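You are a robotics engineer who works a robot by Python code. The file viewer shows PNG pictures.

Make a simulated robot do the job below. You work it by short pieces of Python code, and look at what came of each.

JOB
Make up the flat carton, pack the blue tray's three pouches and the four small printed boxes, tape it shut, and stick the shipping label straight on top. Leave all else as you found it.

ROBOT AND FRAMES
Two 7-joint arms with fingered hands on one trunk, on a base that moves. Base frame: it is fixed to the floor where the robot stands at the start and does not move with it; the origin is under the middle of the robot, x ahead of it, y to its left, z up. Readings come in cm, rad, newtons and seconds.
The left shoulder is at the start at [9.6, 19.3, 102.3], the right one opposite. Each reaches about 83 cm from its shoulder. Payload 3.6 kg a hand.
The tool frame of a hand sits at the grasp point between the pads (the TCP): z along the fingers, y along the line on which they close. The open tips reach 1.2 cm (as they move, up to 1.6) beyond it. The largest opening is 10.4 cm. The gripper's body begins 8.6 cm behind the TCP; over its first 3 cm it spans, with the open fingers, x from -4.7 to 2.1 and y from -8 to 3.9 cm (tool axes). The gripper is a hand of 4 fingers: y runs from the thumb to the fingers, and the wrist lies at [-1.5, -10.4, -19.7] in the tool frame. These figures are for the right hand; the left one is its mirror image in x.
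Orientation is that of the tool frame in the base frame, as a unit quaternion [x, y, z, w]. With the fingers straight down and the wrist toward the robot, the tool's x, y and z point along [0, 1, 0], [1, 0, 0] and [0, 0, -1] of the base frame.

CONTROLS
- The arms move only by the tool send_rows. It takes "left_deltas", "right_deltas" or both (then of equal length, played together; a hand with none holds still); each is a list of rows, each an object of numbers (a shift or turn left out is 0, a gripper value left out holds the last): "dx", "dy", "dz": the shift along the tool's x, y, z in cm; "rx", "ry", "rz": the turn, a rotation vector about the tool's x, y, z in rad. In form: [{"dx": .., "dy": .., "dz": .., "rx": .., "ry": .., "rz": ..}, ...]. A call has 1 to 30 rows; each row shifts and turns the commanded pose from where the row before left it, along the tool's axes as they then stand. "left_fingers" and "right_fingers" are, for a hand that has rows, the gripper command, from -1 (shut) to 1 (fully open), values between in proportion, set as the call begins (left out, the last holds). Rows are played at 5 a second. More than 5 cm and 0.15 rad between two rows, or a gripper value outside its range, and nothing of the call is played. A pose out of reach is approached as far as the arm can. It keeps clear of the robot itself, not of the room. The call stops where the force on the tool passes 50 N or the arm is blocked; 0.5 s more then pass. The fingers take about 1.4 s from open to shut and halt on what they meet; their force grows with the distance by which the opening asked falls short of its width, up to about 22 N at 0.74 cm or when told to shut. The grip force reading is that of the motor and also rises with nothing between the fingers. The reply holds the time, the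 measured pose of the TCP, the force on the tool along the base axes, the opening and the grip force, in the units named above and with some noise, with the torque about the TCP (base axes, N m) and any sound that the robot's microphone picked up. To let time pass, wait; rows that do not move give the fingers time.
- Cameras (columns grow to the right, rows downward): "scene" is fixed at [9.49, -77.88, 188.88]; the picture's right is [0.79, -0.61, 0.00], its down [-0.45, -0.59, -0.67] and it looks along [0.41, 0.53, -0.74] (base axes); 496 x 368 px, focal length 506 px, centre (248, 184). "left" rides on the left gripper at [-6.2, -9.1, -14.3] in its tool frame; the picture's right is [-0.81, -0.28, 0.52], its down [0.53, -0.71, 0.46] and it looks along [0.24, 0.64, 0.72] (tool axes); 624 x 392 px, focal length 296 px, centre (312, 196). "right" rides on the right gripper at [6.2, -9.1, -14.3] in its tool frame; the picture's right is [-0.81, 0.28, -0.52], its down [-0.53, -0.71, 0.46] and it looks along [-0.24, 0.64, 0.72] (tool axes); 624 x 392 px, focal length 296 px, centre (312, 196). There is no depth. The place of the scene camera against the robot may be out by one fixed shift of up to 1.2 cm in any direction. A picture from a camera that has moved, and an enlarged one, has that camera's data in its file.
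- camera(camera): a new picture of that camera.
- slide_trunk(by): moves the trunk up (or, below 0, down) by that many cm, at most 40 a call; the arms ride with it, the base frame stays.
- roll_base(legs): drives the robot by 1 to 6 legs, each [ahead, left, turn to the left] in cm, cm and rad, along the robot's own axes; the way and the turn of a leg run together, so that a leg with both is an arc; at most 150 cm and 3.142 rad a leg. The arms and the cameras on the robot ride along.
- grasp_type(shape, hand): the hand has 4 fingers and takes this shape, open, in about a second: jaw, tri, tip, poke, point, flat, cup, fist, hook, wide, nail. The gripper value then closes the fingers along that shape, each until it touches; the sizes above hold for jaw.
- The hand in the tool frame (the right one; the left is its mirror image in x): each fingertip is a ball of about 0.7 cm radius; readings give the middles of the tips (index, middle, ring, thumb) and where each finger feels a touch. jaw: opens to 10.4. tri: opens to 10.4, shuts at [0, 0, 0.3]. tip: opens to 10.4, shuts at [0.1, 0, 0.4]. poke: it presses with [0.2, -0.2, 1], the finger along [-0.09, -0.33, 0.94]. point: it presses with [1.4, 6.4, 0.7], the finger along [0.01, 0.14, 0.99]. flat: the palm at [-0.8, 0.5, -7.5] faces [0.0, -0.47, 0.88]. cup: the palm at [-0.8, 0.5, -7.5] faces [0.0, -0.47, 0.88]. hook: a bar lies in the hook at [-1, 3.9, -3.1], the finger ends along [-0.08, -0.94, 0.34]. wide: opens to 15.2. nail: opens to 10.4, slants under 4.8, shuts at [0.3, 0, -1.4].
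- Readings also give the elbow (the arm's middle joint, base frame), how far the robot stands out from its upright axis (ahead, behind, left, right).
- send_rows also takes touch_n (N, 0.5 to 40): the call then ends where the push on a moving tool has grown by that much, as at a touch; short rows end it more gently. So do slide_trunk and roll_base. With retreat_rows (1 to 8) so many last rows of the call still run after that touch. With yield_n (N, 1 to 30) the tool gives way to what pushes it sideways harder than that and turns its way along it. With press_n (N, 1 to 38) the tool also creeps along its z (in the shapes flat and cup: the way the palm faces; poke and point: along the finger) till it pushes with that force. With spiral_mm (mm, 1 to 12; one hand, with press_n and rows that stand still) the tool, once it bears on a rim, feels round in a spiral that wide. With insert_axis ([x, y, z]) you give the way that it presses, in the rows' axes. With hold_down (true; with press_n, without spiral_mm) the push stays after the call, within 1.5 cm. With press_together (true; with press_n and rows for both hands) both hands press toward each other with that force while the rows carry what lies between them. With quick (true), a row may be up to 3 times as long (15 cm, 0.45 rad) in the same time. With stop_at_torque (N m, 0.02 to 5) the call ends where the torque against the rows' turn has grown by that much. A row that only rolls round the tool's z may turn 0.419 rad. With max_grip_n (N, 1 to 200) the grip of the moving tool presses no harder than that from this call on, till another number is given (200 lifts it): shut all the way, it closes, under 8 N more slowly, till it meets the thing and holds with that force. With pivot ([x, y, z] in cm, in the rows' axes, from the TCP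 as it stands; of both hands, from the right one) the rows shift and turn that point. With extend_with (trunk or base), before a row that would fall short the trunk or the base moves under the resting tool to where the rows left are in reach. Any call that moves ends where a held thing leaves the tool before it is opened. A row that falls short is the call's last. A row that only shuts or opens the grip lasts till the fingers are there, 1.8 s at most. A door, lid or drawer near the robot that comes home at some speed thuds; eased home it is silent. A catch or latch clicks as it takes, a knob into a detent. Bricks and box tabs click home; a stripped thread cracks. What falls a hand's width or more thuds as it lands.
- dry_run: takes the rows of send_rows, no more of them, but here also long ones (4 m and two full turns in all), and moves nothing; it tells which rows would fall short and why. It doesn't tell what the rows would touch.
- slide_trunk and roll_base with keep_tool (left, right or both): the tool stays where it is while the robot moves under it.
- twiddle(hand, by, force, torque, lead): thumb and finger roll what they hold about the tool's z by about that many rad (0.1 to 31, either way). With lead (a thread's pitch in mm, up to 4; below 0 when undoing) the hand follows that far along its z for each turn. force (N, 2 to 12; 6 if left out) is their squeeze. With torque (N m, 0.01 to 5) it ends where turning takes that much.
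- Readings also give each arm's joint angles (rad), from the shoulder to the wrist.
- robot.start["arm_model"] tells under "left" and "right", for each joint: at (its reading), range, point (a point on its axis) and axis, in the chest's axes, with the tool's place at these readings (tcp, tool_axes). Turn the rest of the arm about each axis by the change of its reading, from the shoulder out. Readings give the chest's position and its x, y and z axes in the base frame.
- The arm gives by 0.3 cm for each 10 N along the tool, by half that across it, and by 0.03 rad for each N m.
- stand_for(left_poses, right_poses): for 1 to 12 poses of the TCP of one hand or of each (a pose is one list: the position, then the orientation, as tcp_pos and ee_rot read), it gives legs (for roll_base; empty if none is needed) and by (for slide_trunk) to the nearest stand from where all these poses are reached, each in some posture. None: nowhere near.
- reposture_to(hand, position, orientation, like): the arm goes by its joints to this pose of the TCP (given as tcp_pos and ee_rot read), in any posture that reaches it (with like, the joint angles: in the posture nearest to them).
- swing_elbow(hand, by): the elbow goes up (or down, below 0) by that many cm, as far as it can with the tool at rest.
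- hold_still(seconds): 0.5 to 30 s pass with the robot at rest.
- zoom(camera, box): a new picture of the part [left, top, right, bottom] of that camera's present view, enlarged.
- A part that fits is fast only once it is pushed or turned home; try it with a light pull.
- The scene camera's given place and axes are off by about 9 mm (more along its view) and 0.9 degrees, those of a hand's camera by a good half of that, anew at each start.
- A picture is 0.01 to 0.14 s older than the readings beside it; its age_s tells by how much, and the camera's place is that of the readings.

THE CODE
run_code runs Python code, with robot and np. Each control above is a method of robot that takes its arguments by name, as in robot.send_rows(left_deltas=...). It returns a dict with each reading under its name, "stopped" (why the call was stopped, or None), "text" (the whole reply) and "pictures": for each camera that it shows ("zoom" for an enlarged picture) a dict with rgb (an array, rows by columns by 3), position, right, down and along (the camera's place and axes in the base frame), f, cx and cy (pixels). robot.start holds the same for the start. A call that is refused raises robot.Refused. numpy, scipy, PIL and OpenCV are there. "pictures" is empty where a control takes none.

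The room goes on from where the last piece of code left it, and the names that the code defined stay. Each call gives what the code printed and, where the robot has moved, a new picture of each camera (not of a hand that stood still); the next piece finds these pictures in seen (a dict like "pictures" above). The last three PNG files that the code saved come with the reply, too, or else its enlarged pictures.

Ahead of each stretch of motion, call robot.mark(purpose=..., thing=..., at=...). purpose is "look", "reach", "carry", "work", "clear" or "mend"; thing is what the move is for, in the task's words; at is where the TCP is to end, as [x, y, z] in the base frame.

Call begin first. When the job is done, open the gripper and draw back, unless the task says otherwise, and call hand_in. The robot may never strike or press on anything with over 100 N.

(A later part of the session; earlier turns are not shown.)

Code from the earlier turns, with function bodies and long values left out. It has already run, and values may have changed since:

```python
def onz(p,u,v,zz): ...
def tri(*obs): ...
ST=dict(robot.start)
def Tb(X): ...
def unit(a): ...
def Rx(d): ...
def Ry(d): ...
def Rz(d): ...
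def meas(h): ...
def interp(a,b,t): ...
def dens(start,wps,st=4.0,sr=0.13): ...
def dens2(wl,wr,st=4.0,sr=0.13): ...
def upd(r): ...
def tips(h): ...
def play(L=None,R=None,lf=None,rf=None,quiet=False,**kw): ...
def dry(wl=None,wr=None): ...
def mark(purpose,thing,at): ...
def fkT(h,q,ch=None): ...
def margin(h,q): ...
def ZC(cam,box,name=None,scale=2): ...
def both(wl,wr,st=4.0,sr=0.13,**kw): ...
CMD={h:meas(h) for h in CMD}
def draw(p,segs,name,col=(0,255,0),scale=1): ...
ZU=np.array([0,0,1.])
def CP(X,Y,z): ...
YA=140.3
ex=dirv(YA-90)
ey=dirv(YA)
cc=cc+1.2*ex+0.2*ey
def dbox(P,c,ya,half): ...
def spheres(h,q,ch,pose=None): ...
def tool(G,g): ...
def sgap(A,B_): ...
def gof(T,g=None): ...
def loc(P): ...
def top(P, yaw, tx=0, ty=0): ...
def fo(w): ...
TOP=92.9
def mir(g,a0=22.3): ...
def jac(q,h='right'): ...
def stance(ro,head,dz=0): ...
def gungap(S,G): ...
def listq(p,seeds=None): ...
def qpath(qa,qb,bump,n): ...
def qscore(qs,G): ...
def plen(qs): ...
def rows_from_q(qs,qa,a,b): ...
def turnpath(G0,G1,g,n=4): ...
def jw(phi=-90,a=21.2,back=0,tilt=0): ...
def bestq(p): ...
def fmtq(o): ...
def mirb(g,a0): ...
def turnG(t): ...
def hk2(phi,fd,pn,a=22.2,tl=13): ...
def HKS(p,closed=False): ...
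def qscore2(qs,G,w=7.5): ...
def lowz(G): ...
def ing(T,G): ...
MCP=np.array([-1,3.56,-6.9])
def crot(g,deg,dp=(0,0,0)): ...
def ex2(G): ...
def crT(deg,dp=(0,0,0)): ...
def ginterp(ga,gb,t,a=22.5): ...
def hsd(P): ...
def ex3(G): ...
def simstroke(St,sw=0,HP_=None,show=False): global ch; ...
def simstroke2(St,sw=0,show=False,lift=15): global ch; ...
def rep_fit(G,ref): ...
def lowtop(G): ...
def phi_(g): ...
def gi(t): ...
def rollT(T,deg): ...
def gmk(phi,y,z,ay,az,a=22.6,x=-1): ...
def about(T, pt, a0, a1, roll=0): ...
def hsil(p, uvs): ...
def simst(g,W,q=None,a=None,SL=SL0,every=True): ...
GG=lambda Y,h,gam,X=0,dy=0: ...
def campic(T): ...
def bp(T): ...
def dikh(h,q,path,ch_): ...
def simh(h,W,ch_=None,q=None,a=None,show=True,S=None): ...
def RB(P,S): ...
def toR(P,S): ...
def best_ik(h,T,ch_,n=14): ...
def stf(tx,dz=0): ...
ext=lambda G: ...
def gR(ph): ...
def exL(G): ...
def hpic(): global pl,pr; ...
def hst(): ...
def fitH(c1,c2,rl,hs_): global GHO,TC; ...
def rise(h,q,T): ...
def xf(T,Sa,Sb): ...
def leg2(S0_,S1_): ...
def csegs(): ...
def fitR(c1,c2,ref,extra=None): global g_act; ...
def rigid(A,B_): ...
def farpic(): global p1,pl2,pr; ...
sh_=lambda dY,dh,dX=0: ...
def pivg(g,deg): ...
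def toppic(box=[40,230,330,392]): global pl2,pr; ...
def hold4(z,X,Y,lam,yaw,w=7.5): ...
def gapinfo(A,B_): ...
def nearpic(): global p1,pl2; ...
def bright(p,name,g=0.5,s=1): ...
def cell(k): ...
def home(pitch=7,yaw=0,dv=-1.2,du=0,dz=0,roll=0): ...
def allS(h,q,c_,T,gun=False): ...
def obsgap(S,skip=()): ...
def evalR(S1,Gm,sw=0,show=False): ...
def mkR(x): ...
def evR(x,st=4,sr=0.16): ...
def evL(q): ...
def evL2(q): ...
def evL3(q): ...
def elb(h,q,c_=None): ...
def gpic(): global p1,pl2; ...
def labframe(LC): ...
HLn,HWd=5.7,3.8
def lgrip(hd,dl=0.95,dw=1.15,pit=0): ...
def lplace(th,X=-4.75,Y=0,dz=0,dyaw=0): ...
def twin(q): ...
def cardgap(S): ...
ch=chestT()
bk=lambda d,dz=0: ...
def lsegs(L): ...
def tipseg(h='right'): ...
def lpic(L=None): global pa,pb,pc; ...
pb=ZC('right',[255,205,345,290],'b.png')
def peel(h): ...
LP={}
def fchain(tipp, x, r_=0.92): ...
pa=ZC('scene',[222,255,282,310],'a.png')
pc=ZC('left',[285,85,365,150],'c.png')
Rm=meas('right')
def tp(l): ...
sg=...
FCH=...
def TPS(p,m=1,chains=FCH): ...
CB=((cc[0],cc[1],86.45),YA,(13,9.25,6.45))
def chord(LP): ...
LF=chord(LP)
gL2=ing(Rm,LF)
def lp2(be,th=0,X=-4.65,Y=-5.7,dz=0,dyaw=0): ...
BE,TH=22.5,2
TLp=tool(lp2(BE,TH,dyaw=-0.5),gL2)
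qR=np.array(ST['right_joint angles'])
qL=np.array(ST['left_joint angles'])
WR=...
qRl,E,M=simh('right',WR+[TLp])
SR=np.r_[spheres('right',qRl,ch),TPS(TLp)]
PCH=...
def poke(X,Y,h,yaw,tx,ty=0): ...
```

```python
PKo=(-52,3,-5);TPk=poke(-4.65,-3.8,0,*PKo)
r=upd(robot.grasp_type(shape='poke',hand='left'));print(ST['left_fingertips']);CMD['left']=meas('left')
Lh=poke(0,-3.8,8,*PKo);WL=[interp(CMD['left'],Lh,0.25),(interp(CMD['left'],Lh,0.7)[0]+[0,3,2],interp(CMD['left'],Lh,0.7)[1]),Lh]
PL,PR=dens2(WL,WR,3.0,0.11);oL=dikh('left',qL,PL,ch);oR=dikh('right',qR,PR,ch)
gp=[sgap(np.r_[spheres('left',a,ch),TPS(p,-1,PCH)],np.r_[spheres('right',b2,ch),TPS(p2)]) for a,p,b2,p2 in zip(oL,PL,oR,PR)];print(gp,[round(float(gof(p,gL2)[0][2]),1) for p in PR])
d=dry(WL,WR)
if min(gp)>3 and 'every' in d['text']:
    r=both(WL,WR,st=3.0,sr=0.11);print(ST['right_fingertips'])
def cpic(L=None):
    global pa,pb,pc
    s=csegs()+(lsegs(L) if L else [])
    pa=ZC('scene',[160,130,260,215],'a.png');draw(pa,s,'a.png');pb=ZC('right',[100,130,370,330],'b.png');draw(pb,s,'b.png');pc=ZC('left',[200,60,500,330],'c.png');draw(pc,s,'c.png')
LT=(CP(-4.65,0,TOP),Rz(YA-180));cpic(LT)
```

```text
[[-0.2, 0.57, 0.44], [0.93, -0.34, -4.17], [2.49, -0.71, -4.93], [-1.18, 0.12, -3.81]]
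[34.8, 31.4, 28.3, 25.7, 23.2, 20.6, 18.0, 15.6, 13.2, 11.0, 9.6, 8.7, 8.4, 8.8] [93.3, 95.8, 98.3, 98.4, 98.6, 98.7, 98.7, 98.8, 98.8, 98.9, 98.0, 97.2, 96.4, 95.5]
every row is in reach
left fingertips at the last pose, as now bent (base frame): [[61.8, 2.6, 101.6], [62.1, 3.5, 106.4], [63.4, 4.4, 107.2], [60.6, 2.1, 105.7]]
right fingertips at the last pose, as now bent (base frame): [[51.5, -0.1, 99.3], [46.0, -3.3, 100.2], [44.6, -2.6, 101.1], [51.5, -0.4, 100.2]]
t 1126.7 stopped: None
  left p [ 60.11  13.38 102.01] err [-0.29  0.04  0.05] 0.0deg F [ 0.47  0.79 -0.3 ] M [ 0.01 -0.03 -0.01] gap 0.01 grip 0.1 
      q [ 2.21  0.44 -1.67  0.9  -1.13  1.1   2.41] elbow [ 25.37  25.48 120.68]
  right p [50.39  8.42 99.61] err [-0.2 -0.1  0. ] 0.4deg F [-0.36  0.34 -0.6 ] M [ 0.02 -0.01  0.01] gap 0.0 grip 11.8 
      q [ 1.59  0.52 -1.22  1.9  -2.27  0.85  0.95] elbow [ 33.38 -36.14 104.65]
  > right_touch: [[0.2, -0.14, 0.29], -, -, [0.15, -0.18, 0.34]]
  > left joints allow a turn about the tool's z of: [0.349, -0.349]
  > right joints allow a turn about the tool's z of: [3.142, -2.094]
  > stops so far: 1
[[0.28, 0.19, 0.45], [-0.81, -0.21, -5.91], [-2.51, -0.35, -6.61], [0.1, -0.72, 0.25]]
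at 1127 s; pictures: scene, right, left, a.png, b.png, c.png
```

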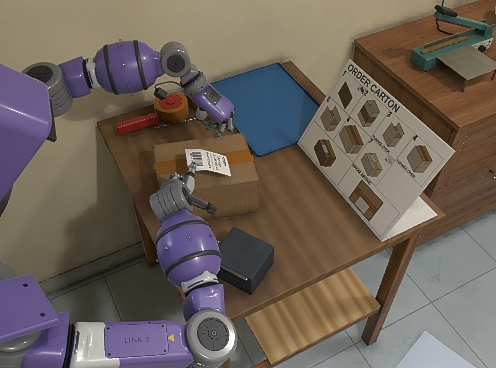

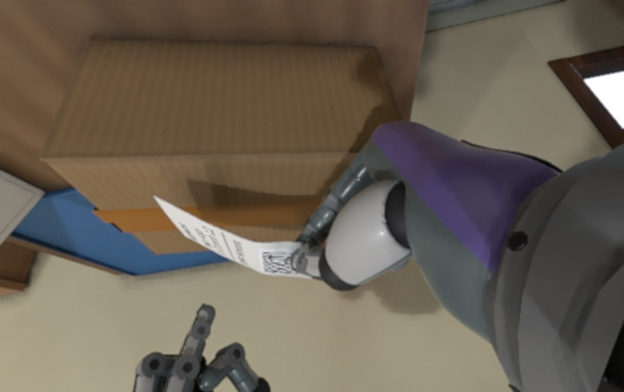

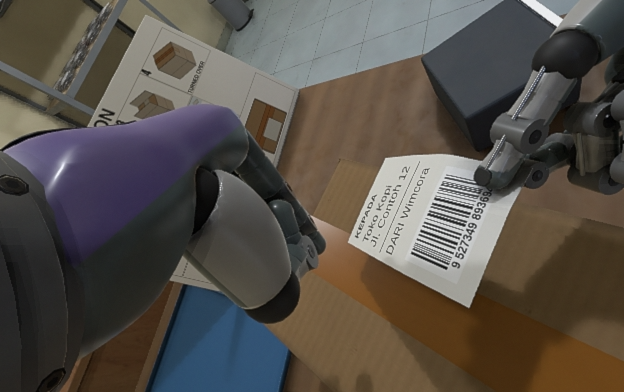

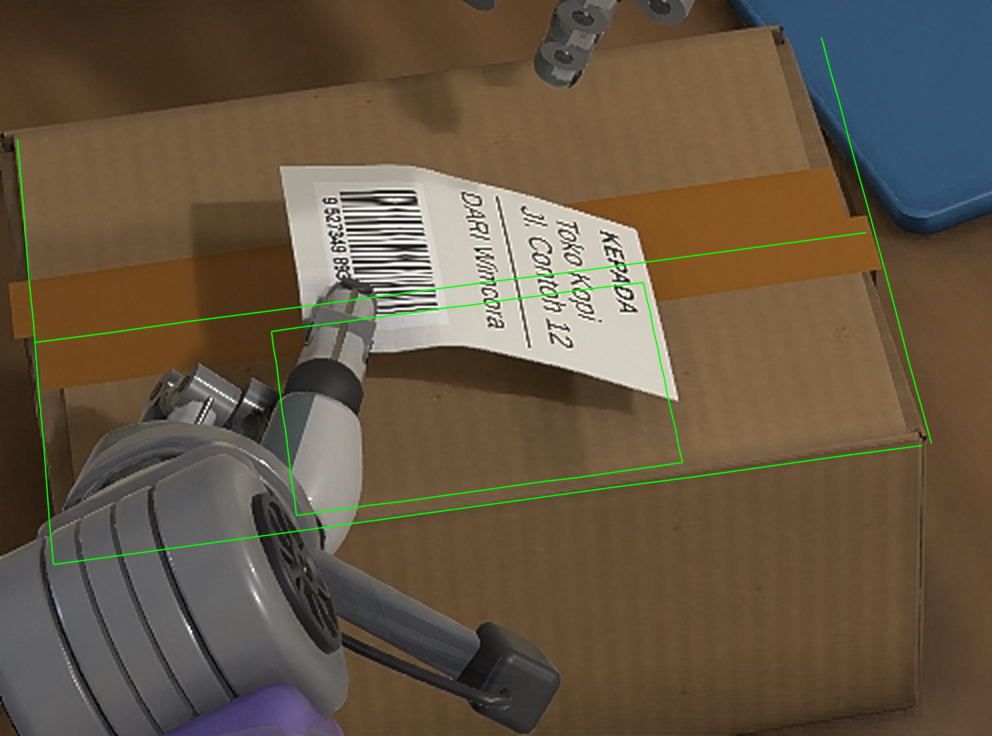

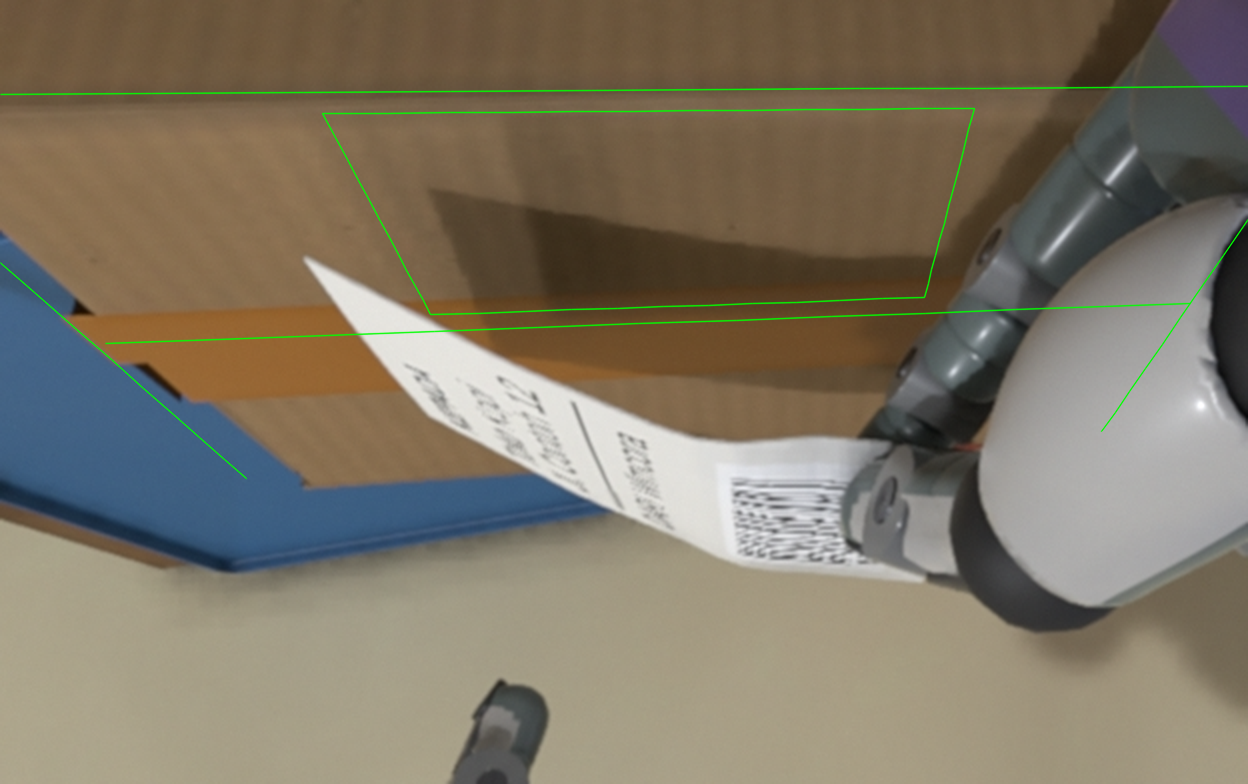

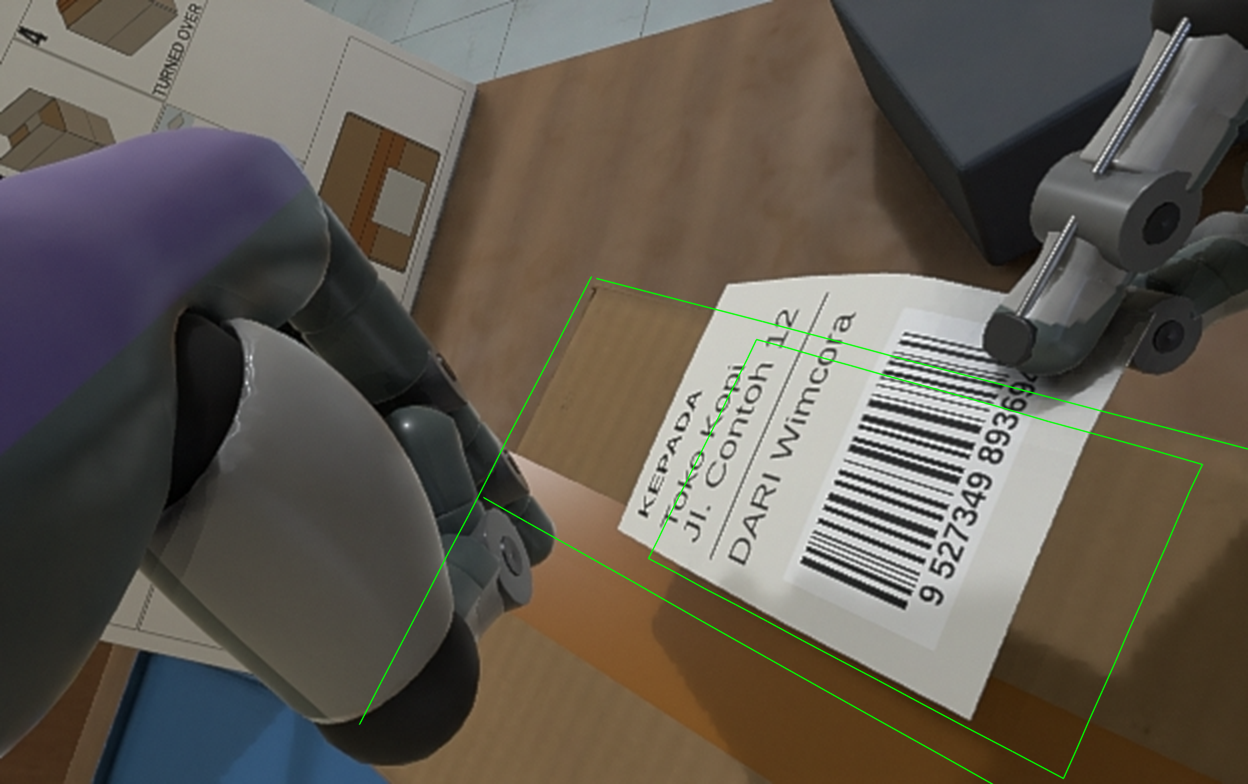

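```python
ob={'A':[(pa,637,228),(pb,429,416),(pc,618,527)],'B':[(pa,678,401),(pb,303,257),(pc,727,284)],'D':[(pa,280,166),(pb,925,581),(pc,972,720)]}
for k,o in ob.items():
    X,e=tri(*o);LP[k]=X;print(k,(loc(X)-[0,0,TOP]).round(2),e,(loc(tri(o[0],o[2])[0])-[0,0,TOP]).round(2))
a_,b2,d_=[loc(LP[k]) for k in 'ABD']
print('far edge yaw',np.degrees(np.arctan2((a_-b2)[1],(a_-b2)[0])),'long edge yaw',np.degrees(np.arctan2((a_-d_)[0],-(a_-d_)[1])))
print('far right corner',loc(tri((pa,919,434),(pc,596,290))[0])-[0,0,TOP])
print('tape edge far end',loc(tri((pa,878,270),(pb,65,317),(pc,510,453))[0])-[0,0,TOP])
print('seam dir by scene',[ (loc(onz(pa,*uv,TOP+0.1))-[0,0,TOP]).round(2) for uv in[(42,391),(878,270),(10,284),(829,168),(70,559),(919,434)]])
```

```text
A [-1.23 -5.47  2.66] [0.1, 0.09, 0.04] [-1.23 -5.52  2.66]
B [-8.81 -5.55  3.06] [0.07, 0.09, 0.03] [-8.83 -5.6   3.05]
D [-1.07  4.89  6.92] [0.12, 0.08, 0.04] [-1.07  4.86  6.94]
far edge yaw 0.6046823460231321 long edge yaw -0.8848065608345115
far right corner [ -8.6  -12.73  -0.1 ]
tape edge far end [ -1.82 -12.73   0.14]
seam dir by scene [array([-2.19, 12.68,  0.1 ]), array([ -1.76, -12.86,   0.1 ]), array([ 2.51, 13.37,  0.1 ]), array([  2.94, -12.19,   0.1 ]), array([-9.03, 12.29,  0.1 ]), array([ -8.7 , -12.77,   0.1 ])]
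at 1127 s; pictures: none, as the robot has not moved
```

```python
Rm=meas('right');gL3=ing(Rm,chord(LP));print(gL3[0])
for BE in(22.5,24,25.5):
    TLp=tool(lp2(BE,2,X=-4.15,Y=-5.75,dz=0.12,dyaw=0.5),gL3);S_=TPS(TLp);cl=float((dbox(S_[:,:3],*CB)-S_[:,3]).min());print(BE,cl,loc(TLp[0]))
    if cl>0.55:break
Lh=poke(-4.0,-4.0,3.0,*PKo)
dl=CMD['right'][0]-Rm[0];TLp=(TLp[0]+dl*0.5,TLp[1])
r=both([interp(CMD['left'],Lh,0.6),Lh],[(TLp[0]+[0,0,1.0],TLp[1]),TLp],st=1.3,sr=0.05)
LT=(CP(-4.2,0,TOP+0.1),Rz(YA-180+1));cpic(LT)
```

```text
[-10.3   -2.69  -0.23]
22.5 0.4704380007960427 [-6.93  3.79 96.97]
24 0.7665658055729969 [-6.92  3.69 97.22]
t 1128.7 stopped: None
  left p [59.27  9.49 97.26] err [-0.09  0.01  0.3 ] 0.2deg F [ 0.54 -0.82  0.  ] M [0.01 0.02 0.02] gap 0.01 grip 0.1 
      q [ 2.15  0.44 -1.71  1.04 -1.2   0.97  2.53] elbow [ 25.74  25.5  118.57]
  right p [50.91  8.83 97.39] err [-0.16 -0.13  0.17] 0.4deg F [-0.11 -0.53  0.  ] M [ 0.02  0.   -0.04] gap 0.0 grip 12.2 
      q [ 1.55  0.51 -1.23  1.84 -2.26  0.78  0.9 ] elbow [ 33.29 -35.72 103.18]
  > right_touch: [[0.24, -0.24, 0.26], -, -, [0.24, -0.16, 0.34]]
  > left joints allow a turn about the tool's z of: [0.349, -0.175]
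  > right joints allow a turn about the tool's z of: [3.316, -2.094]
  > stops so far: 1
at 1129 s; pictures: scene, right, left, a.png, b.png, c.png
```

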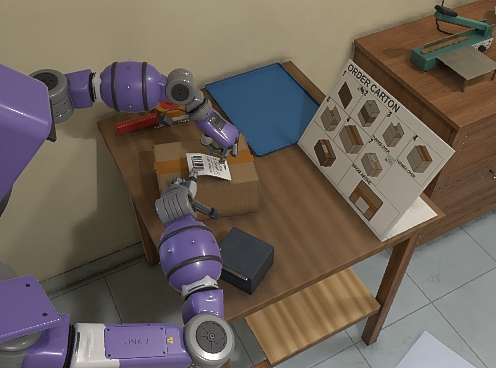

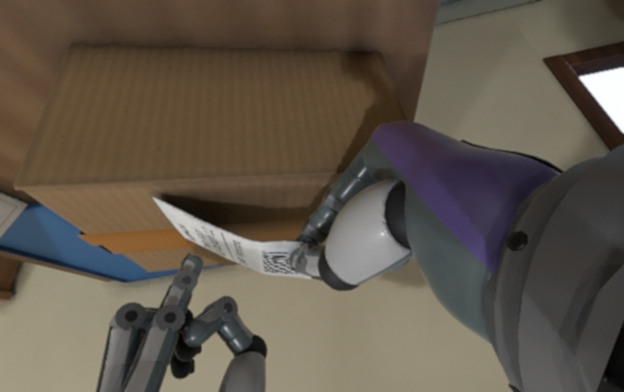

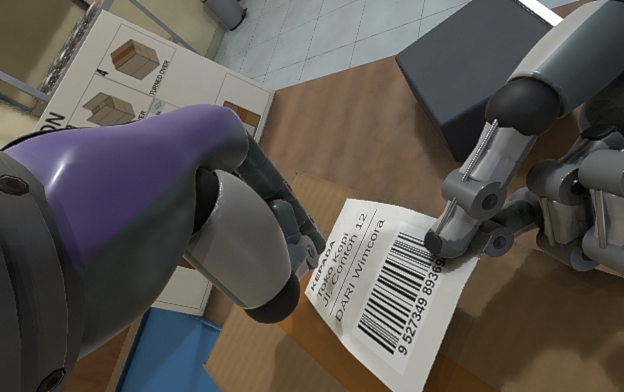

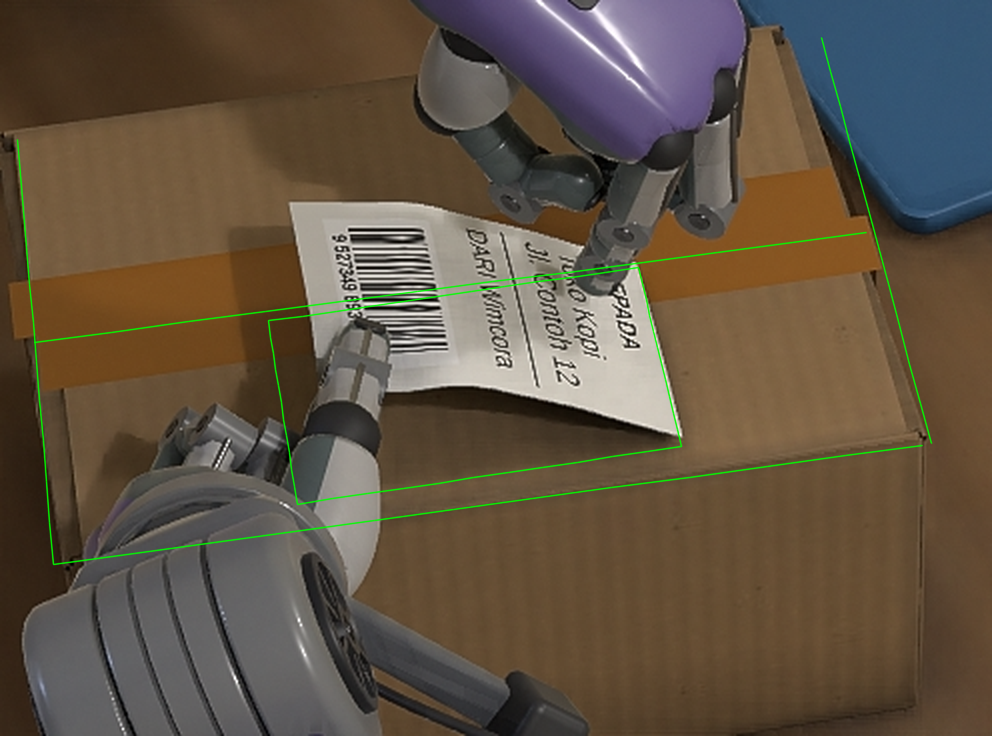

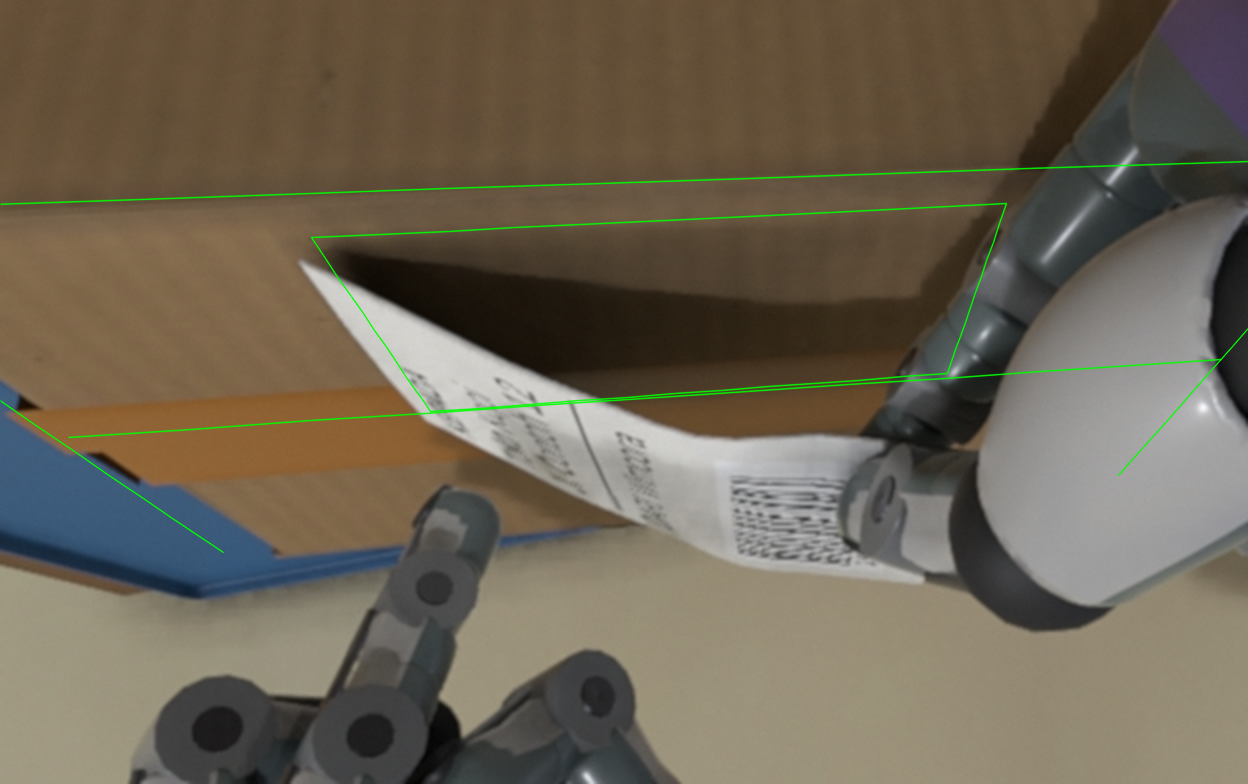

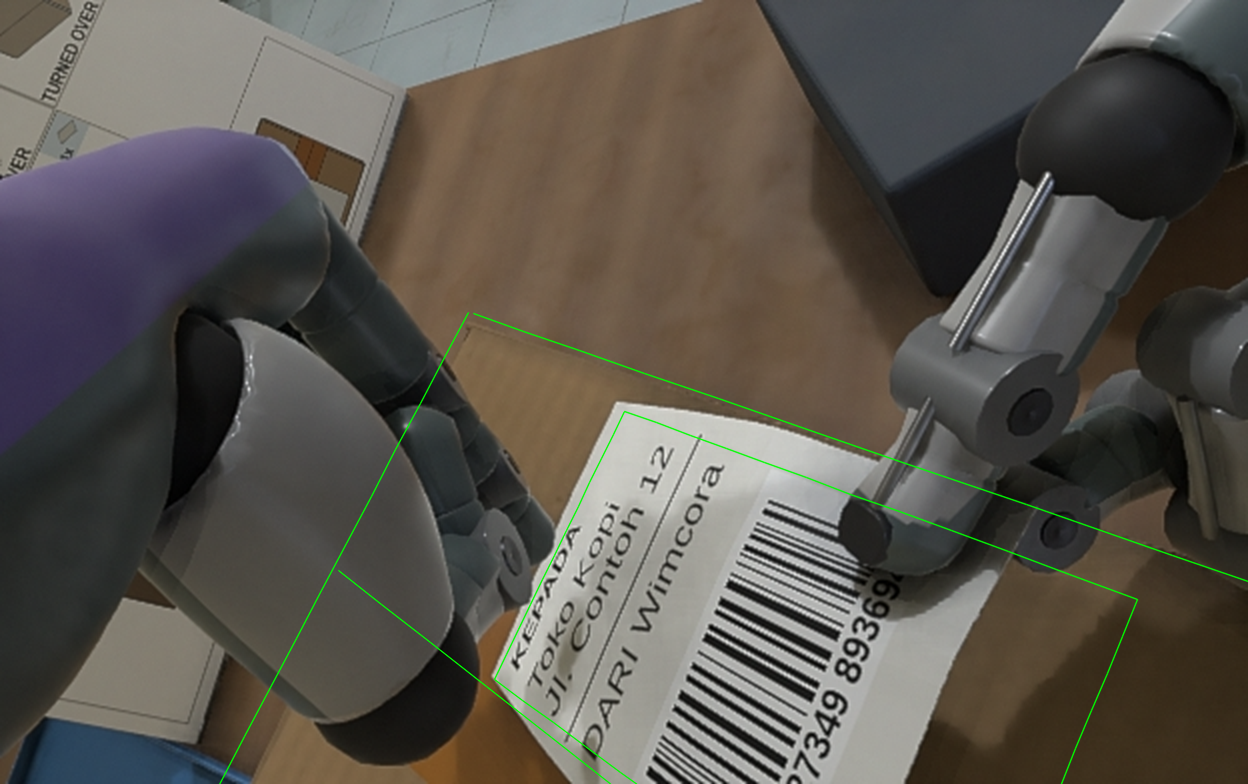

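```python
mark('work','shipping label: press its far end onto the carton',poke(-4.3,-4.0,0,*PKo)[0])
c0=CMD['right'];sR=lambda dY,dh:(c0[0]+dY*ey+dh*ZU,c0[1])
PL=[poke(-4.3,-4.0,h,*PKo) for h in(2.2,1.5,1.05,0.7,0.4,0.2)]
PR=[sR(0,-0.15),sR(0,-0.3),sR(-0.1,-0.35),sR(-0.3,-0.4),sR(-0.5,-0.4),sR(-0.65,-0.4)]
r=play(L=PL,R=PR,quiet=True);print(r['stopped'],Tb(ST['left_force']),Tb(ST['right_force']),[l for l in r['text'].split('\n') if 'heard' in l])
w=poke(-4.3,-4.0,0.0,*PKo);ax=[float(x) for x in w[1].T@(-ZU)]
r=play(L=[w]*5,press_n=6,hold_down=True,insert_axis=ax);print(loc(tips('left')[0])-[0,0,TOP],ST['right_fingertips'])
cpic(LT)
```

```text
None [ 0.72 -0.08  0.5 ] [-0.49 -0.08 -0.1 ] []
t 1131.7 stopped: None
  left p [59.33  9.18 94.13] err [ 0.06 -0.01  0.17] 0.2deg F [-0.46  0.33  6.4 ] M [0.   0.05 0.03] gap 0.01 grip 0.0 
      q [ 2.1   0.43 -1.72  1.04 -1.22  0.91  2.52] elbow [ 26.21  25.47 117.29]
  > left_mean force: [0.21, 0.3, 6.46]
  > left_still pressing with: 6
  > left_touch: [[-0.54, 0.23, 1.02], -, -, -]
  > right_mean force: [0.45, -0.08, -0.75]
  > right_touch: [[0.33, -0.11, 0.3], -, -, [0.27, -0.26, 0.32]]
  > left joints allow a turn about the tool's z of: [0.349, -0.175]
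  > stops so far: 1
[-4.26 -3.99  0.96] [[0.26, 0.26, 0.44], [-0.81, -0.21, -5.91], [-2.51, -0.35, -6.61], [0.29, -0.67, 0.27]]
at 1132 s; pictures: scene, right, left, a.png, b.png, c.png
```

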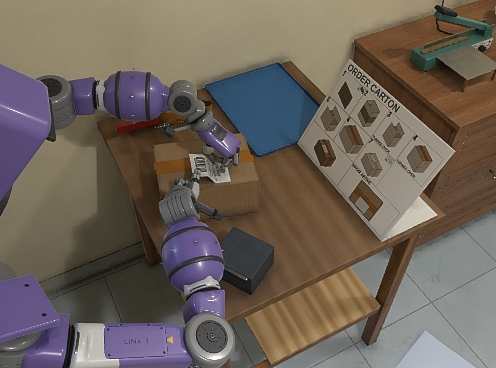

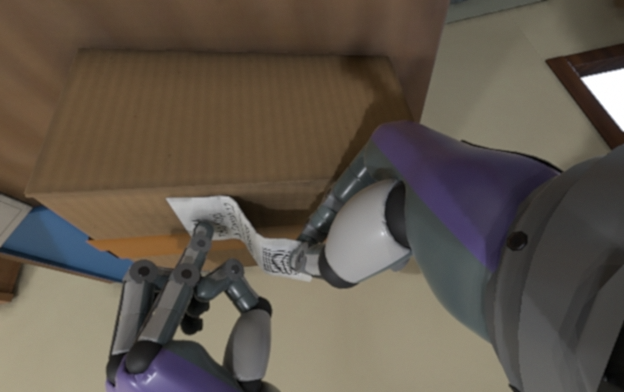

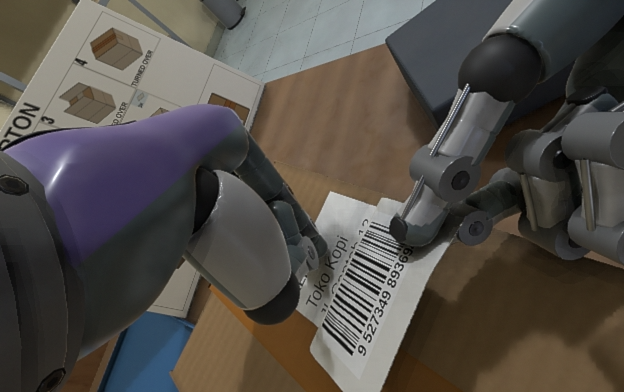

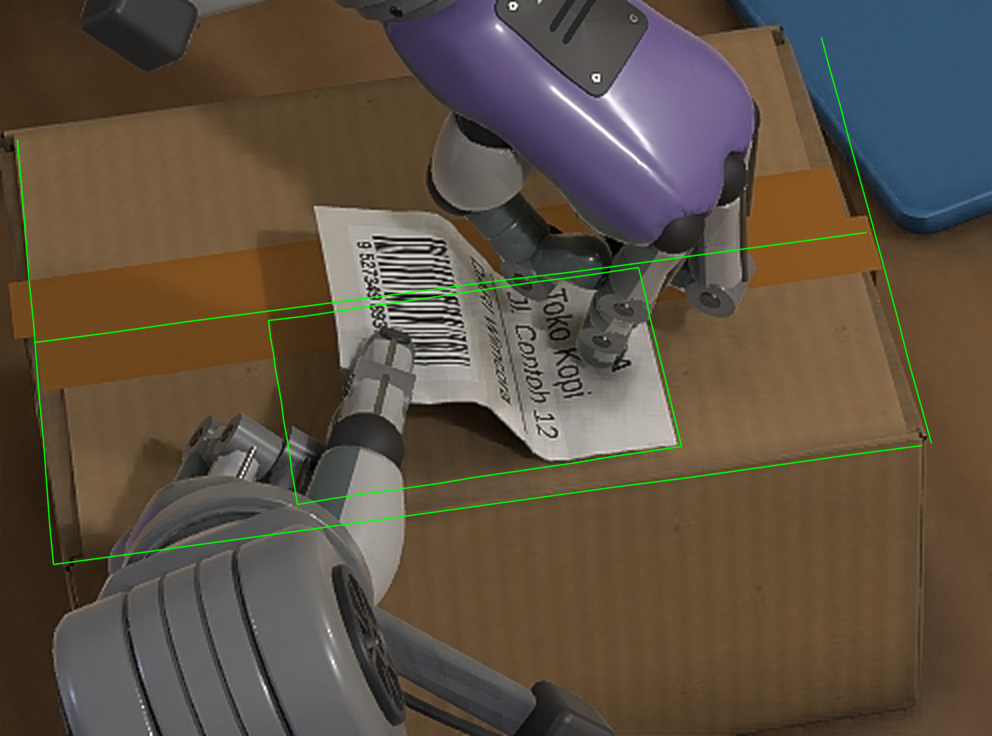

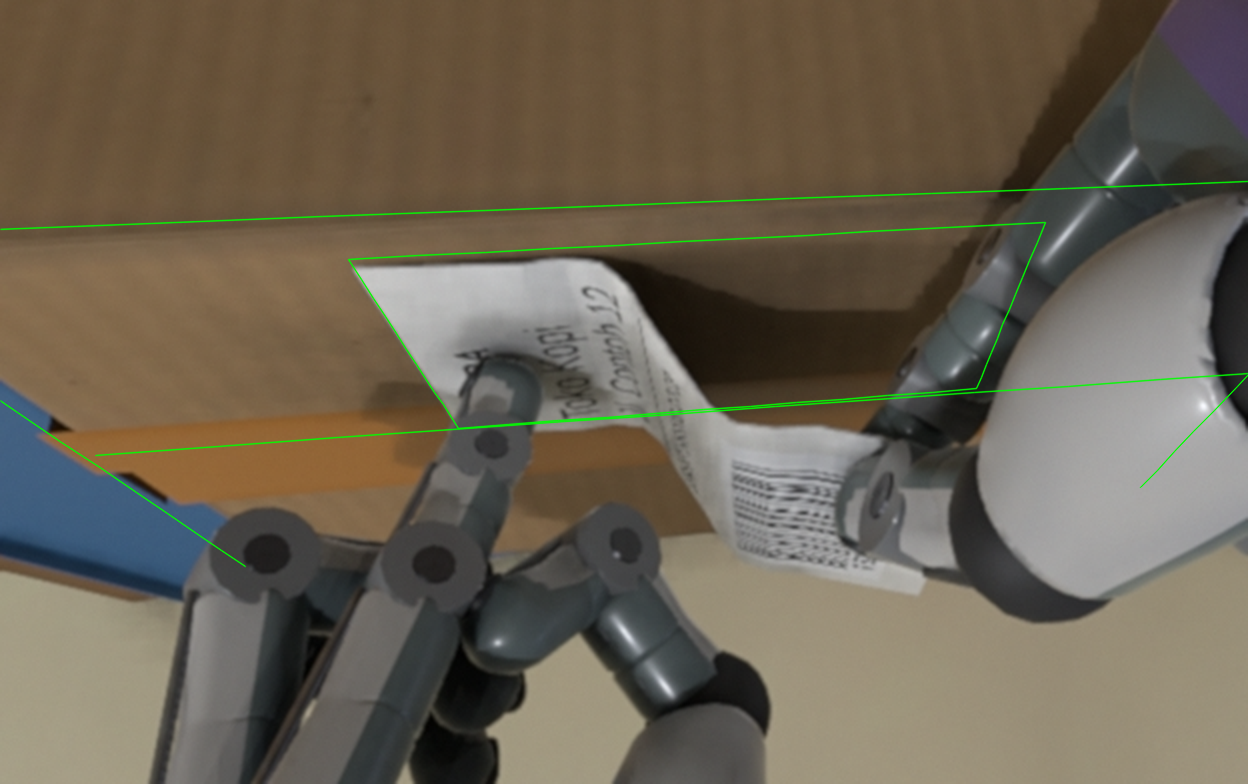

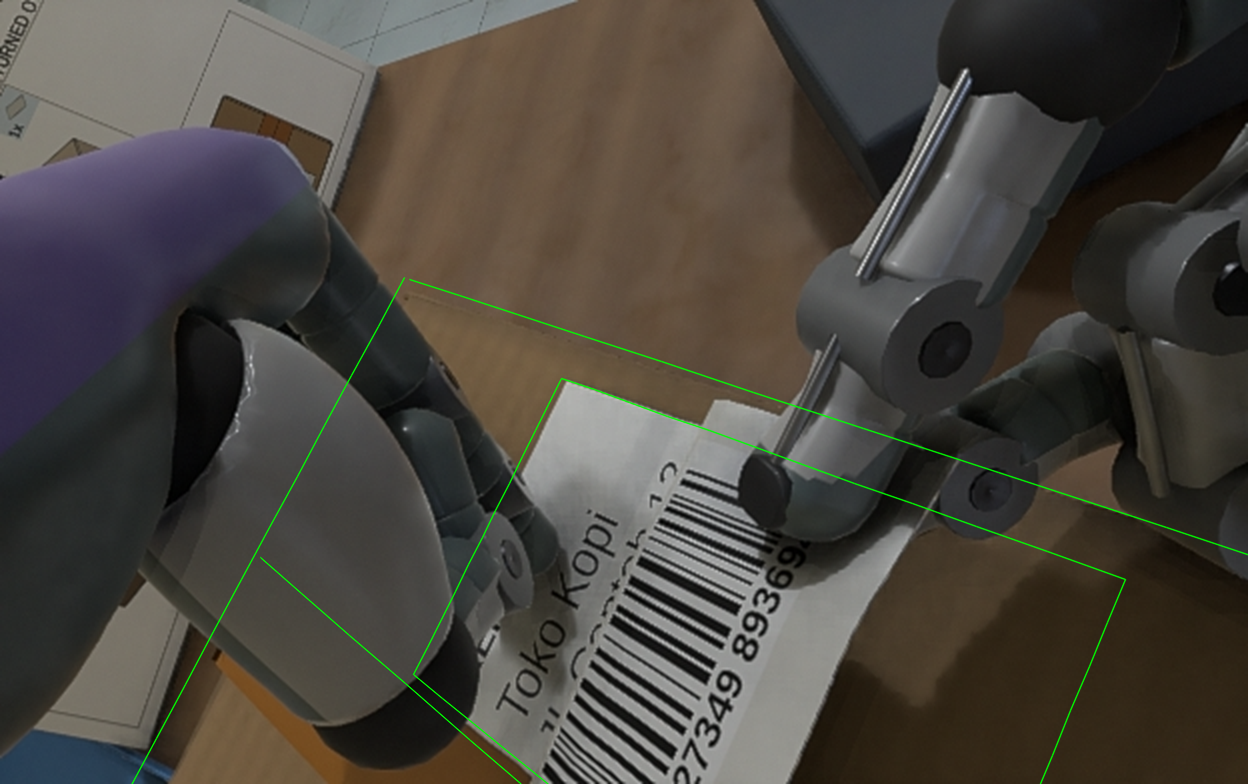

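```python
c0=CMD['right'];sR=lambda dX,dY,dh:(c0[0]+dX*ex+dY*ey+dh*ZU,c0[1])
mark('clear','shipping label',sR(-12,5,4)[0])
r=play(R=[sR(0,0.1,0.15),sR(0,0.25,0.25),sR(-0.1,0.4,0.25)],rf=fo(1.4),max_grip_n=200,quiet=True);print(ST['right_fingertips'],r.get('right_touch'),Tb(ST['right_force']))
r=play(R=[sR(-0.7,0.7,0.2),sR(-1.6,1.1,0.1),sR(-2.8,1.6,0.1),sR(-4.5,2.2,0.5),sR(-7,3,1.5)])
cpic(LT)
```

```text
[[0.07, 1.69, 0.32], [-0.79, -0.35, -5.35], [-2.51, -0.63, -6.05], [0.12, -1.55, 0.29]] [[0.29, 1.19, 0.18], None, None, None] [-0.21 -0.54 -0.1 ]
t 1134.6 stopped: None
  right p [46.6   2.77 98.27] err [-0.08 -0.26 -0.05] 0.2deg F [-0.38 -0.17  0.2 ] M [-0.01 -0.03 -0.02] gap 1.25 grip 0.1 
      q [ 1.49  0.72 -1.21  2.12 -2.3   0.8   0.99] elbow [ 31.01 -42.35 103.9 ]
  > left_still pressing with: 6
  > left_touch: [[-0.4, 0.7, 1.19], -, -, -]
  > right_touch: [[0.57, 1.17, -0.33], -, -, -]
  > right joints allow a turn about the tool's z of: [3.316, -0.873]
  > stops so far: 1
at 1135 s; pictures: scene, right, a.png, b.png, c.png
```

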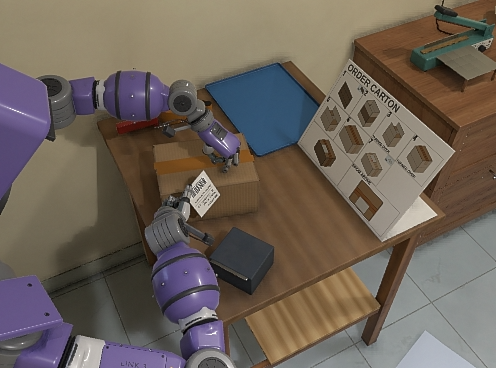

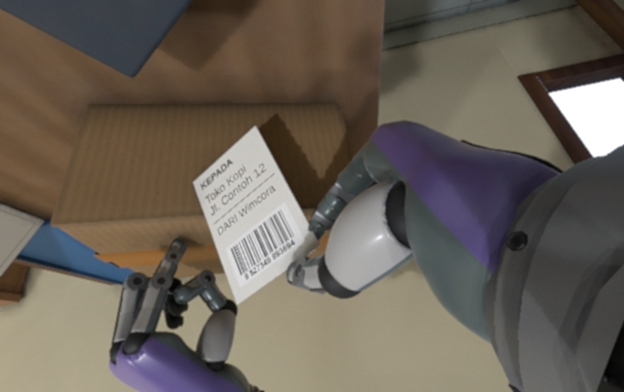

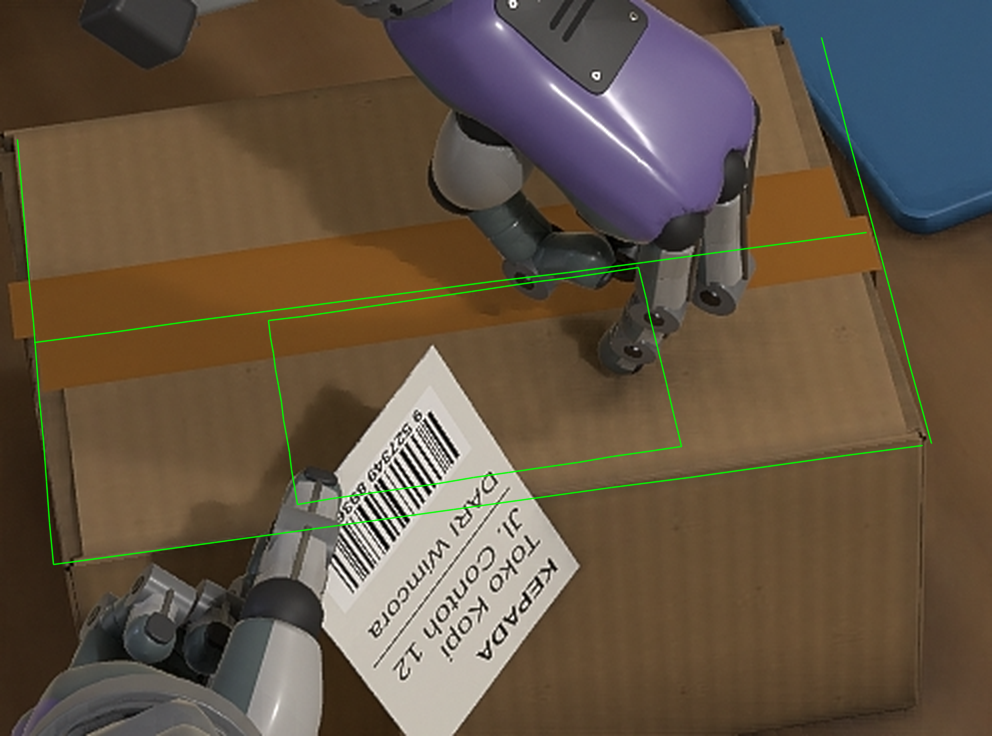

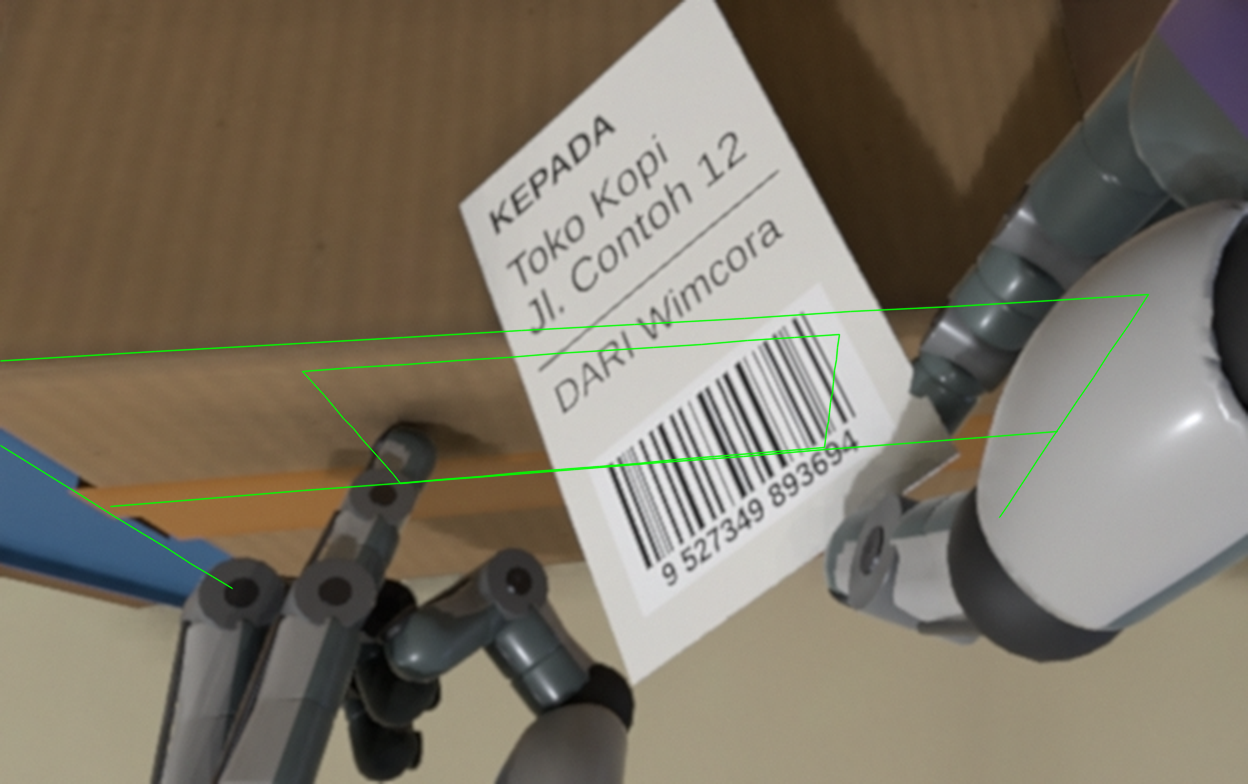

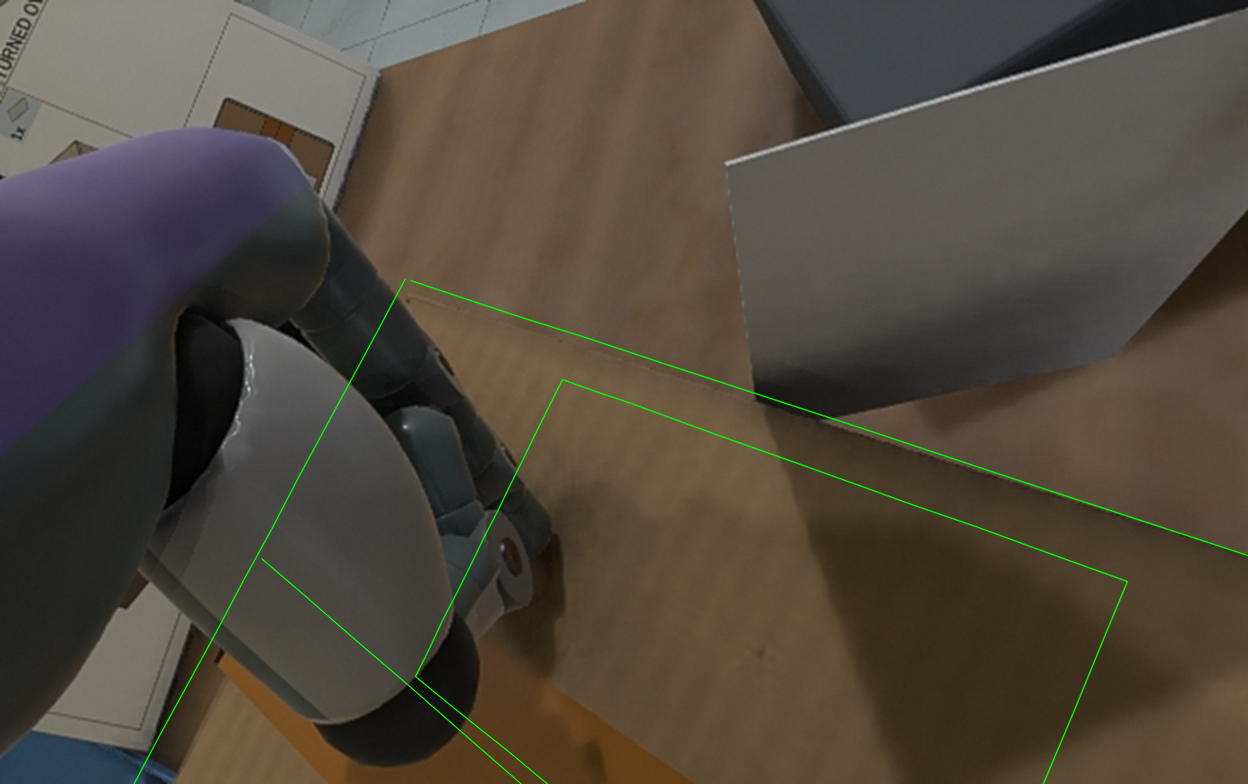

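```python
pb=ZC('right',[280,205,345,270],'b.png');pa=ZC('scene',[172,168,228,224],'a.png');pc=ZC('left',[380,0,624,260],'c.png')
print(ST['right_fingertips'],ST['left_fingertips'],ST['left_force'],ST['right_force'],ST['right_grasp_force'])
```

```text
[[0.07, 1.33, 0.37], [-0.89, -0.4, -4.76], [-2.44, -0.67, -5.5], [0.03, -1.49, 0.22]] [[-0.2, 0.47, 0.44], [0.98, -0.37, -4.74], [2.51, -0.74, -5.49], [-0.55, -0.36, -4.08]] [1.3, -0.8, 6.4] [-0.4, -0.1, 0.2] 0.1
at 1135 s; pictures: b.png, a.png, c.png
```

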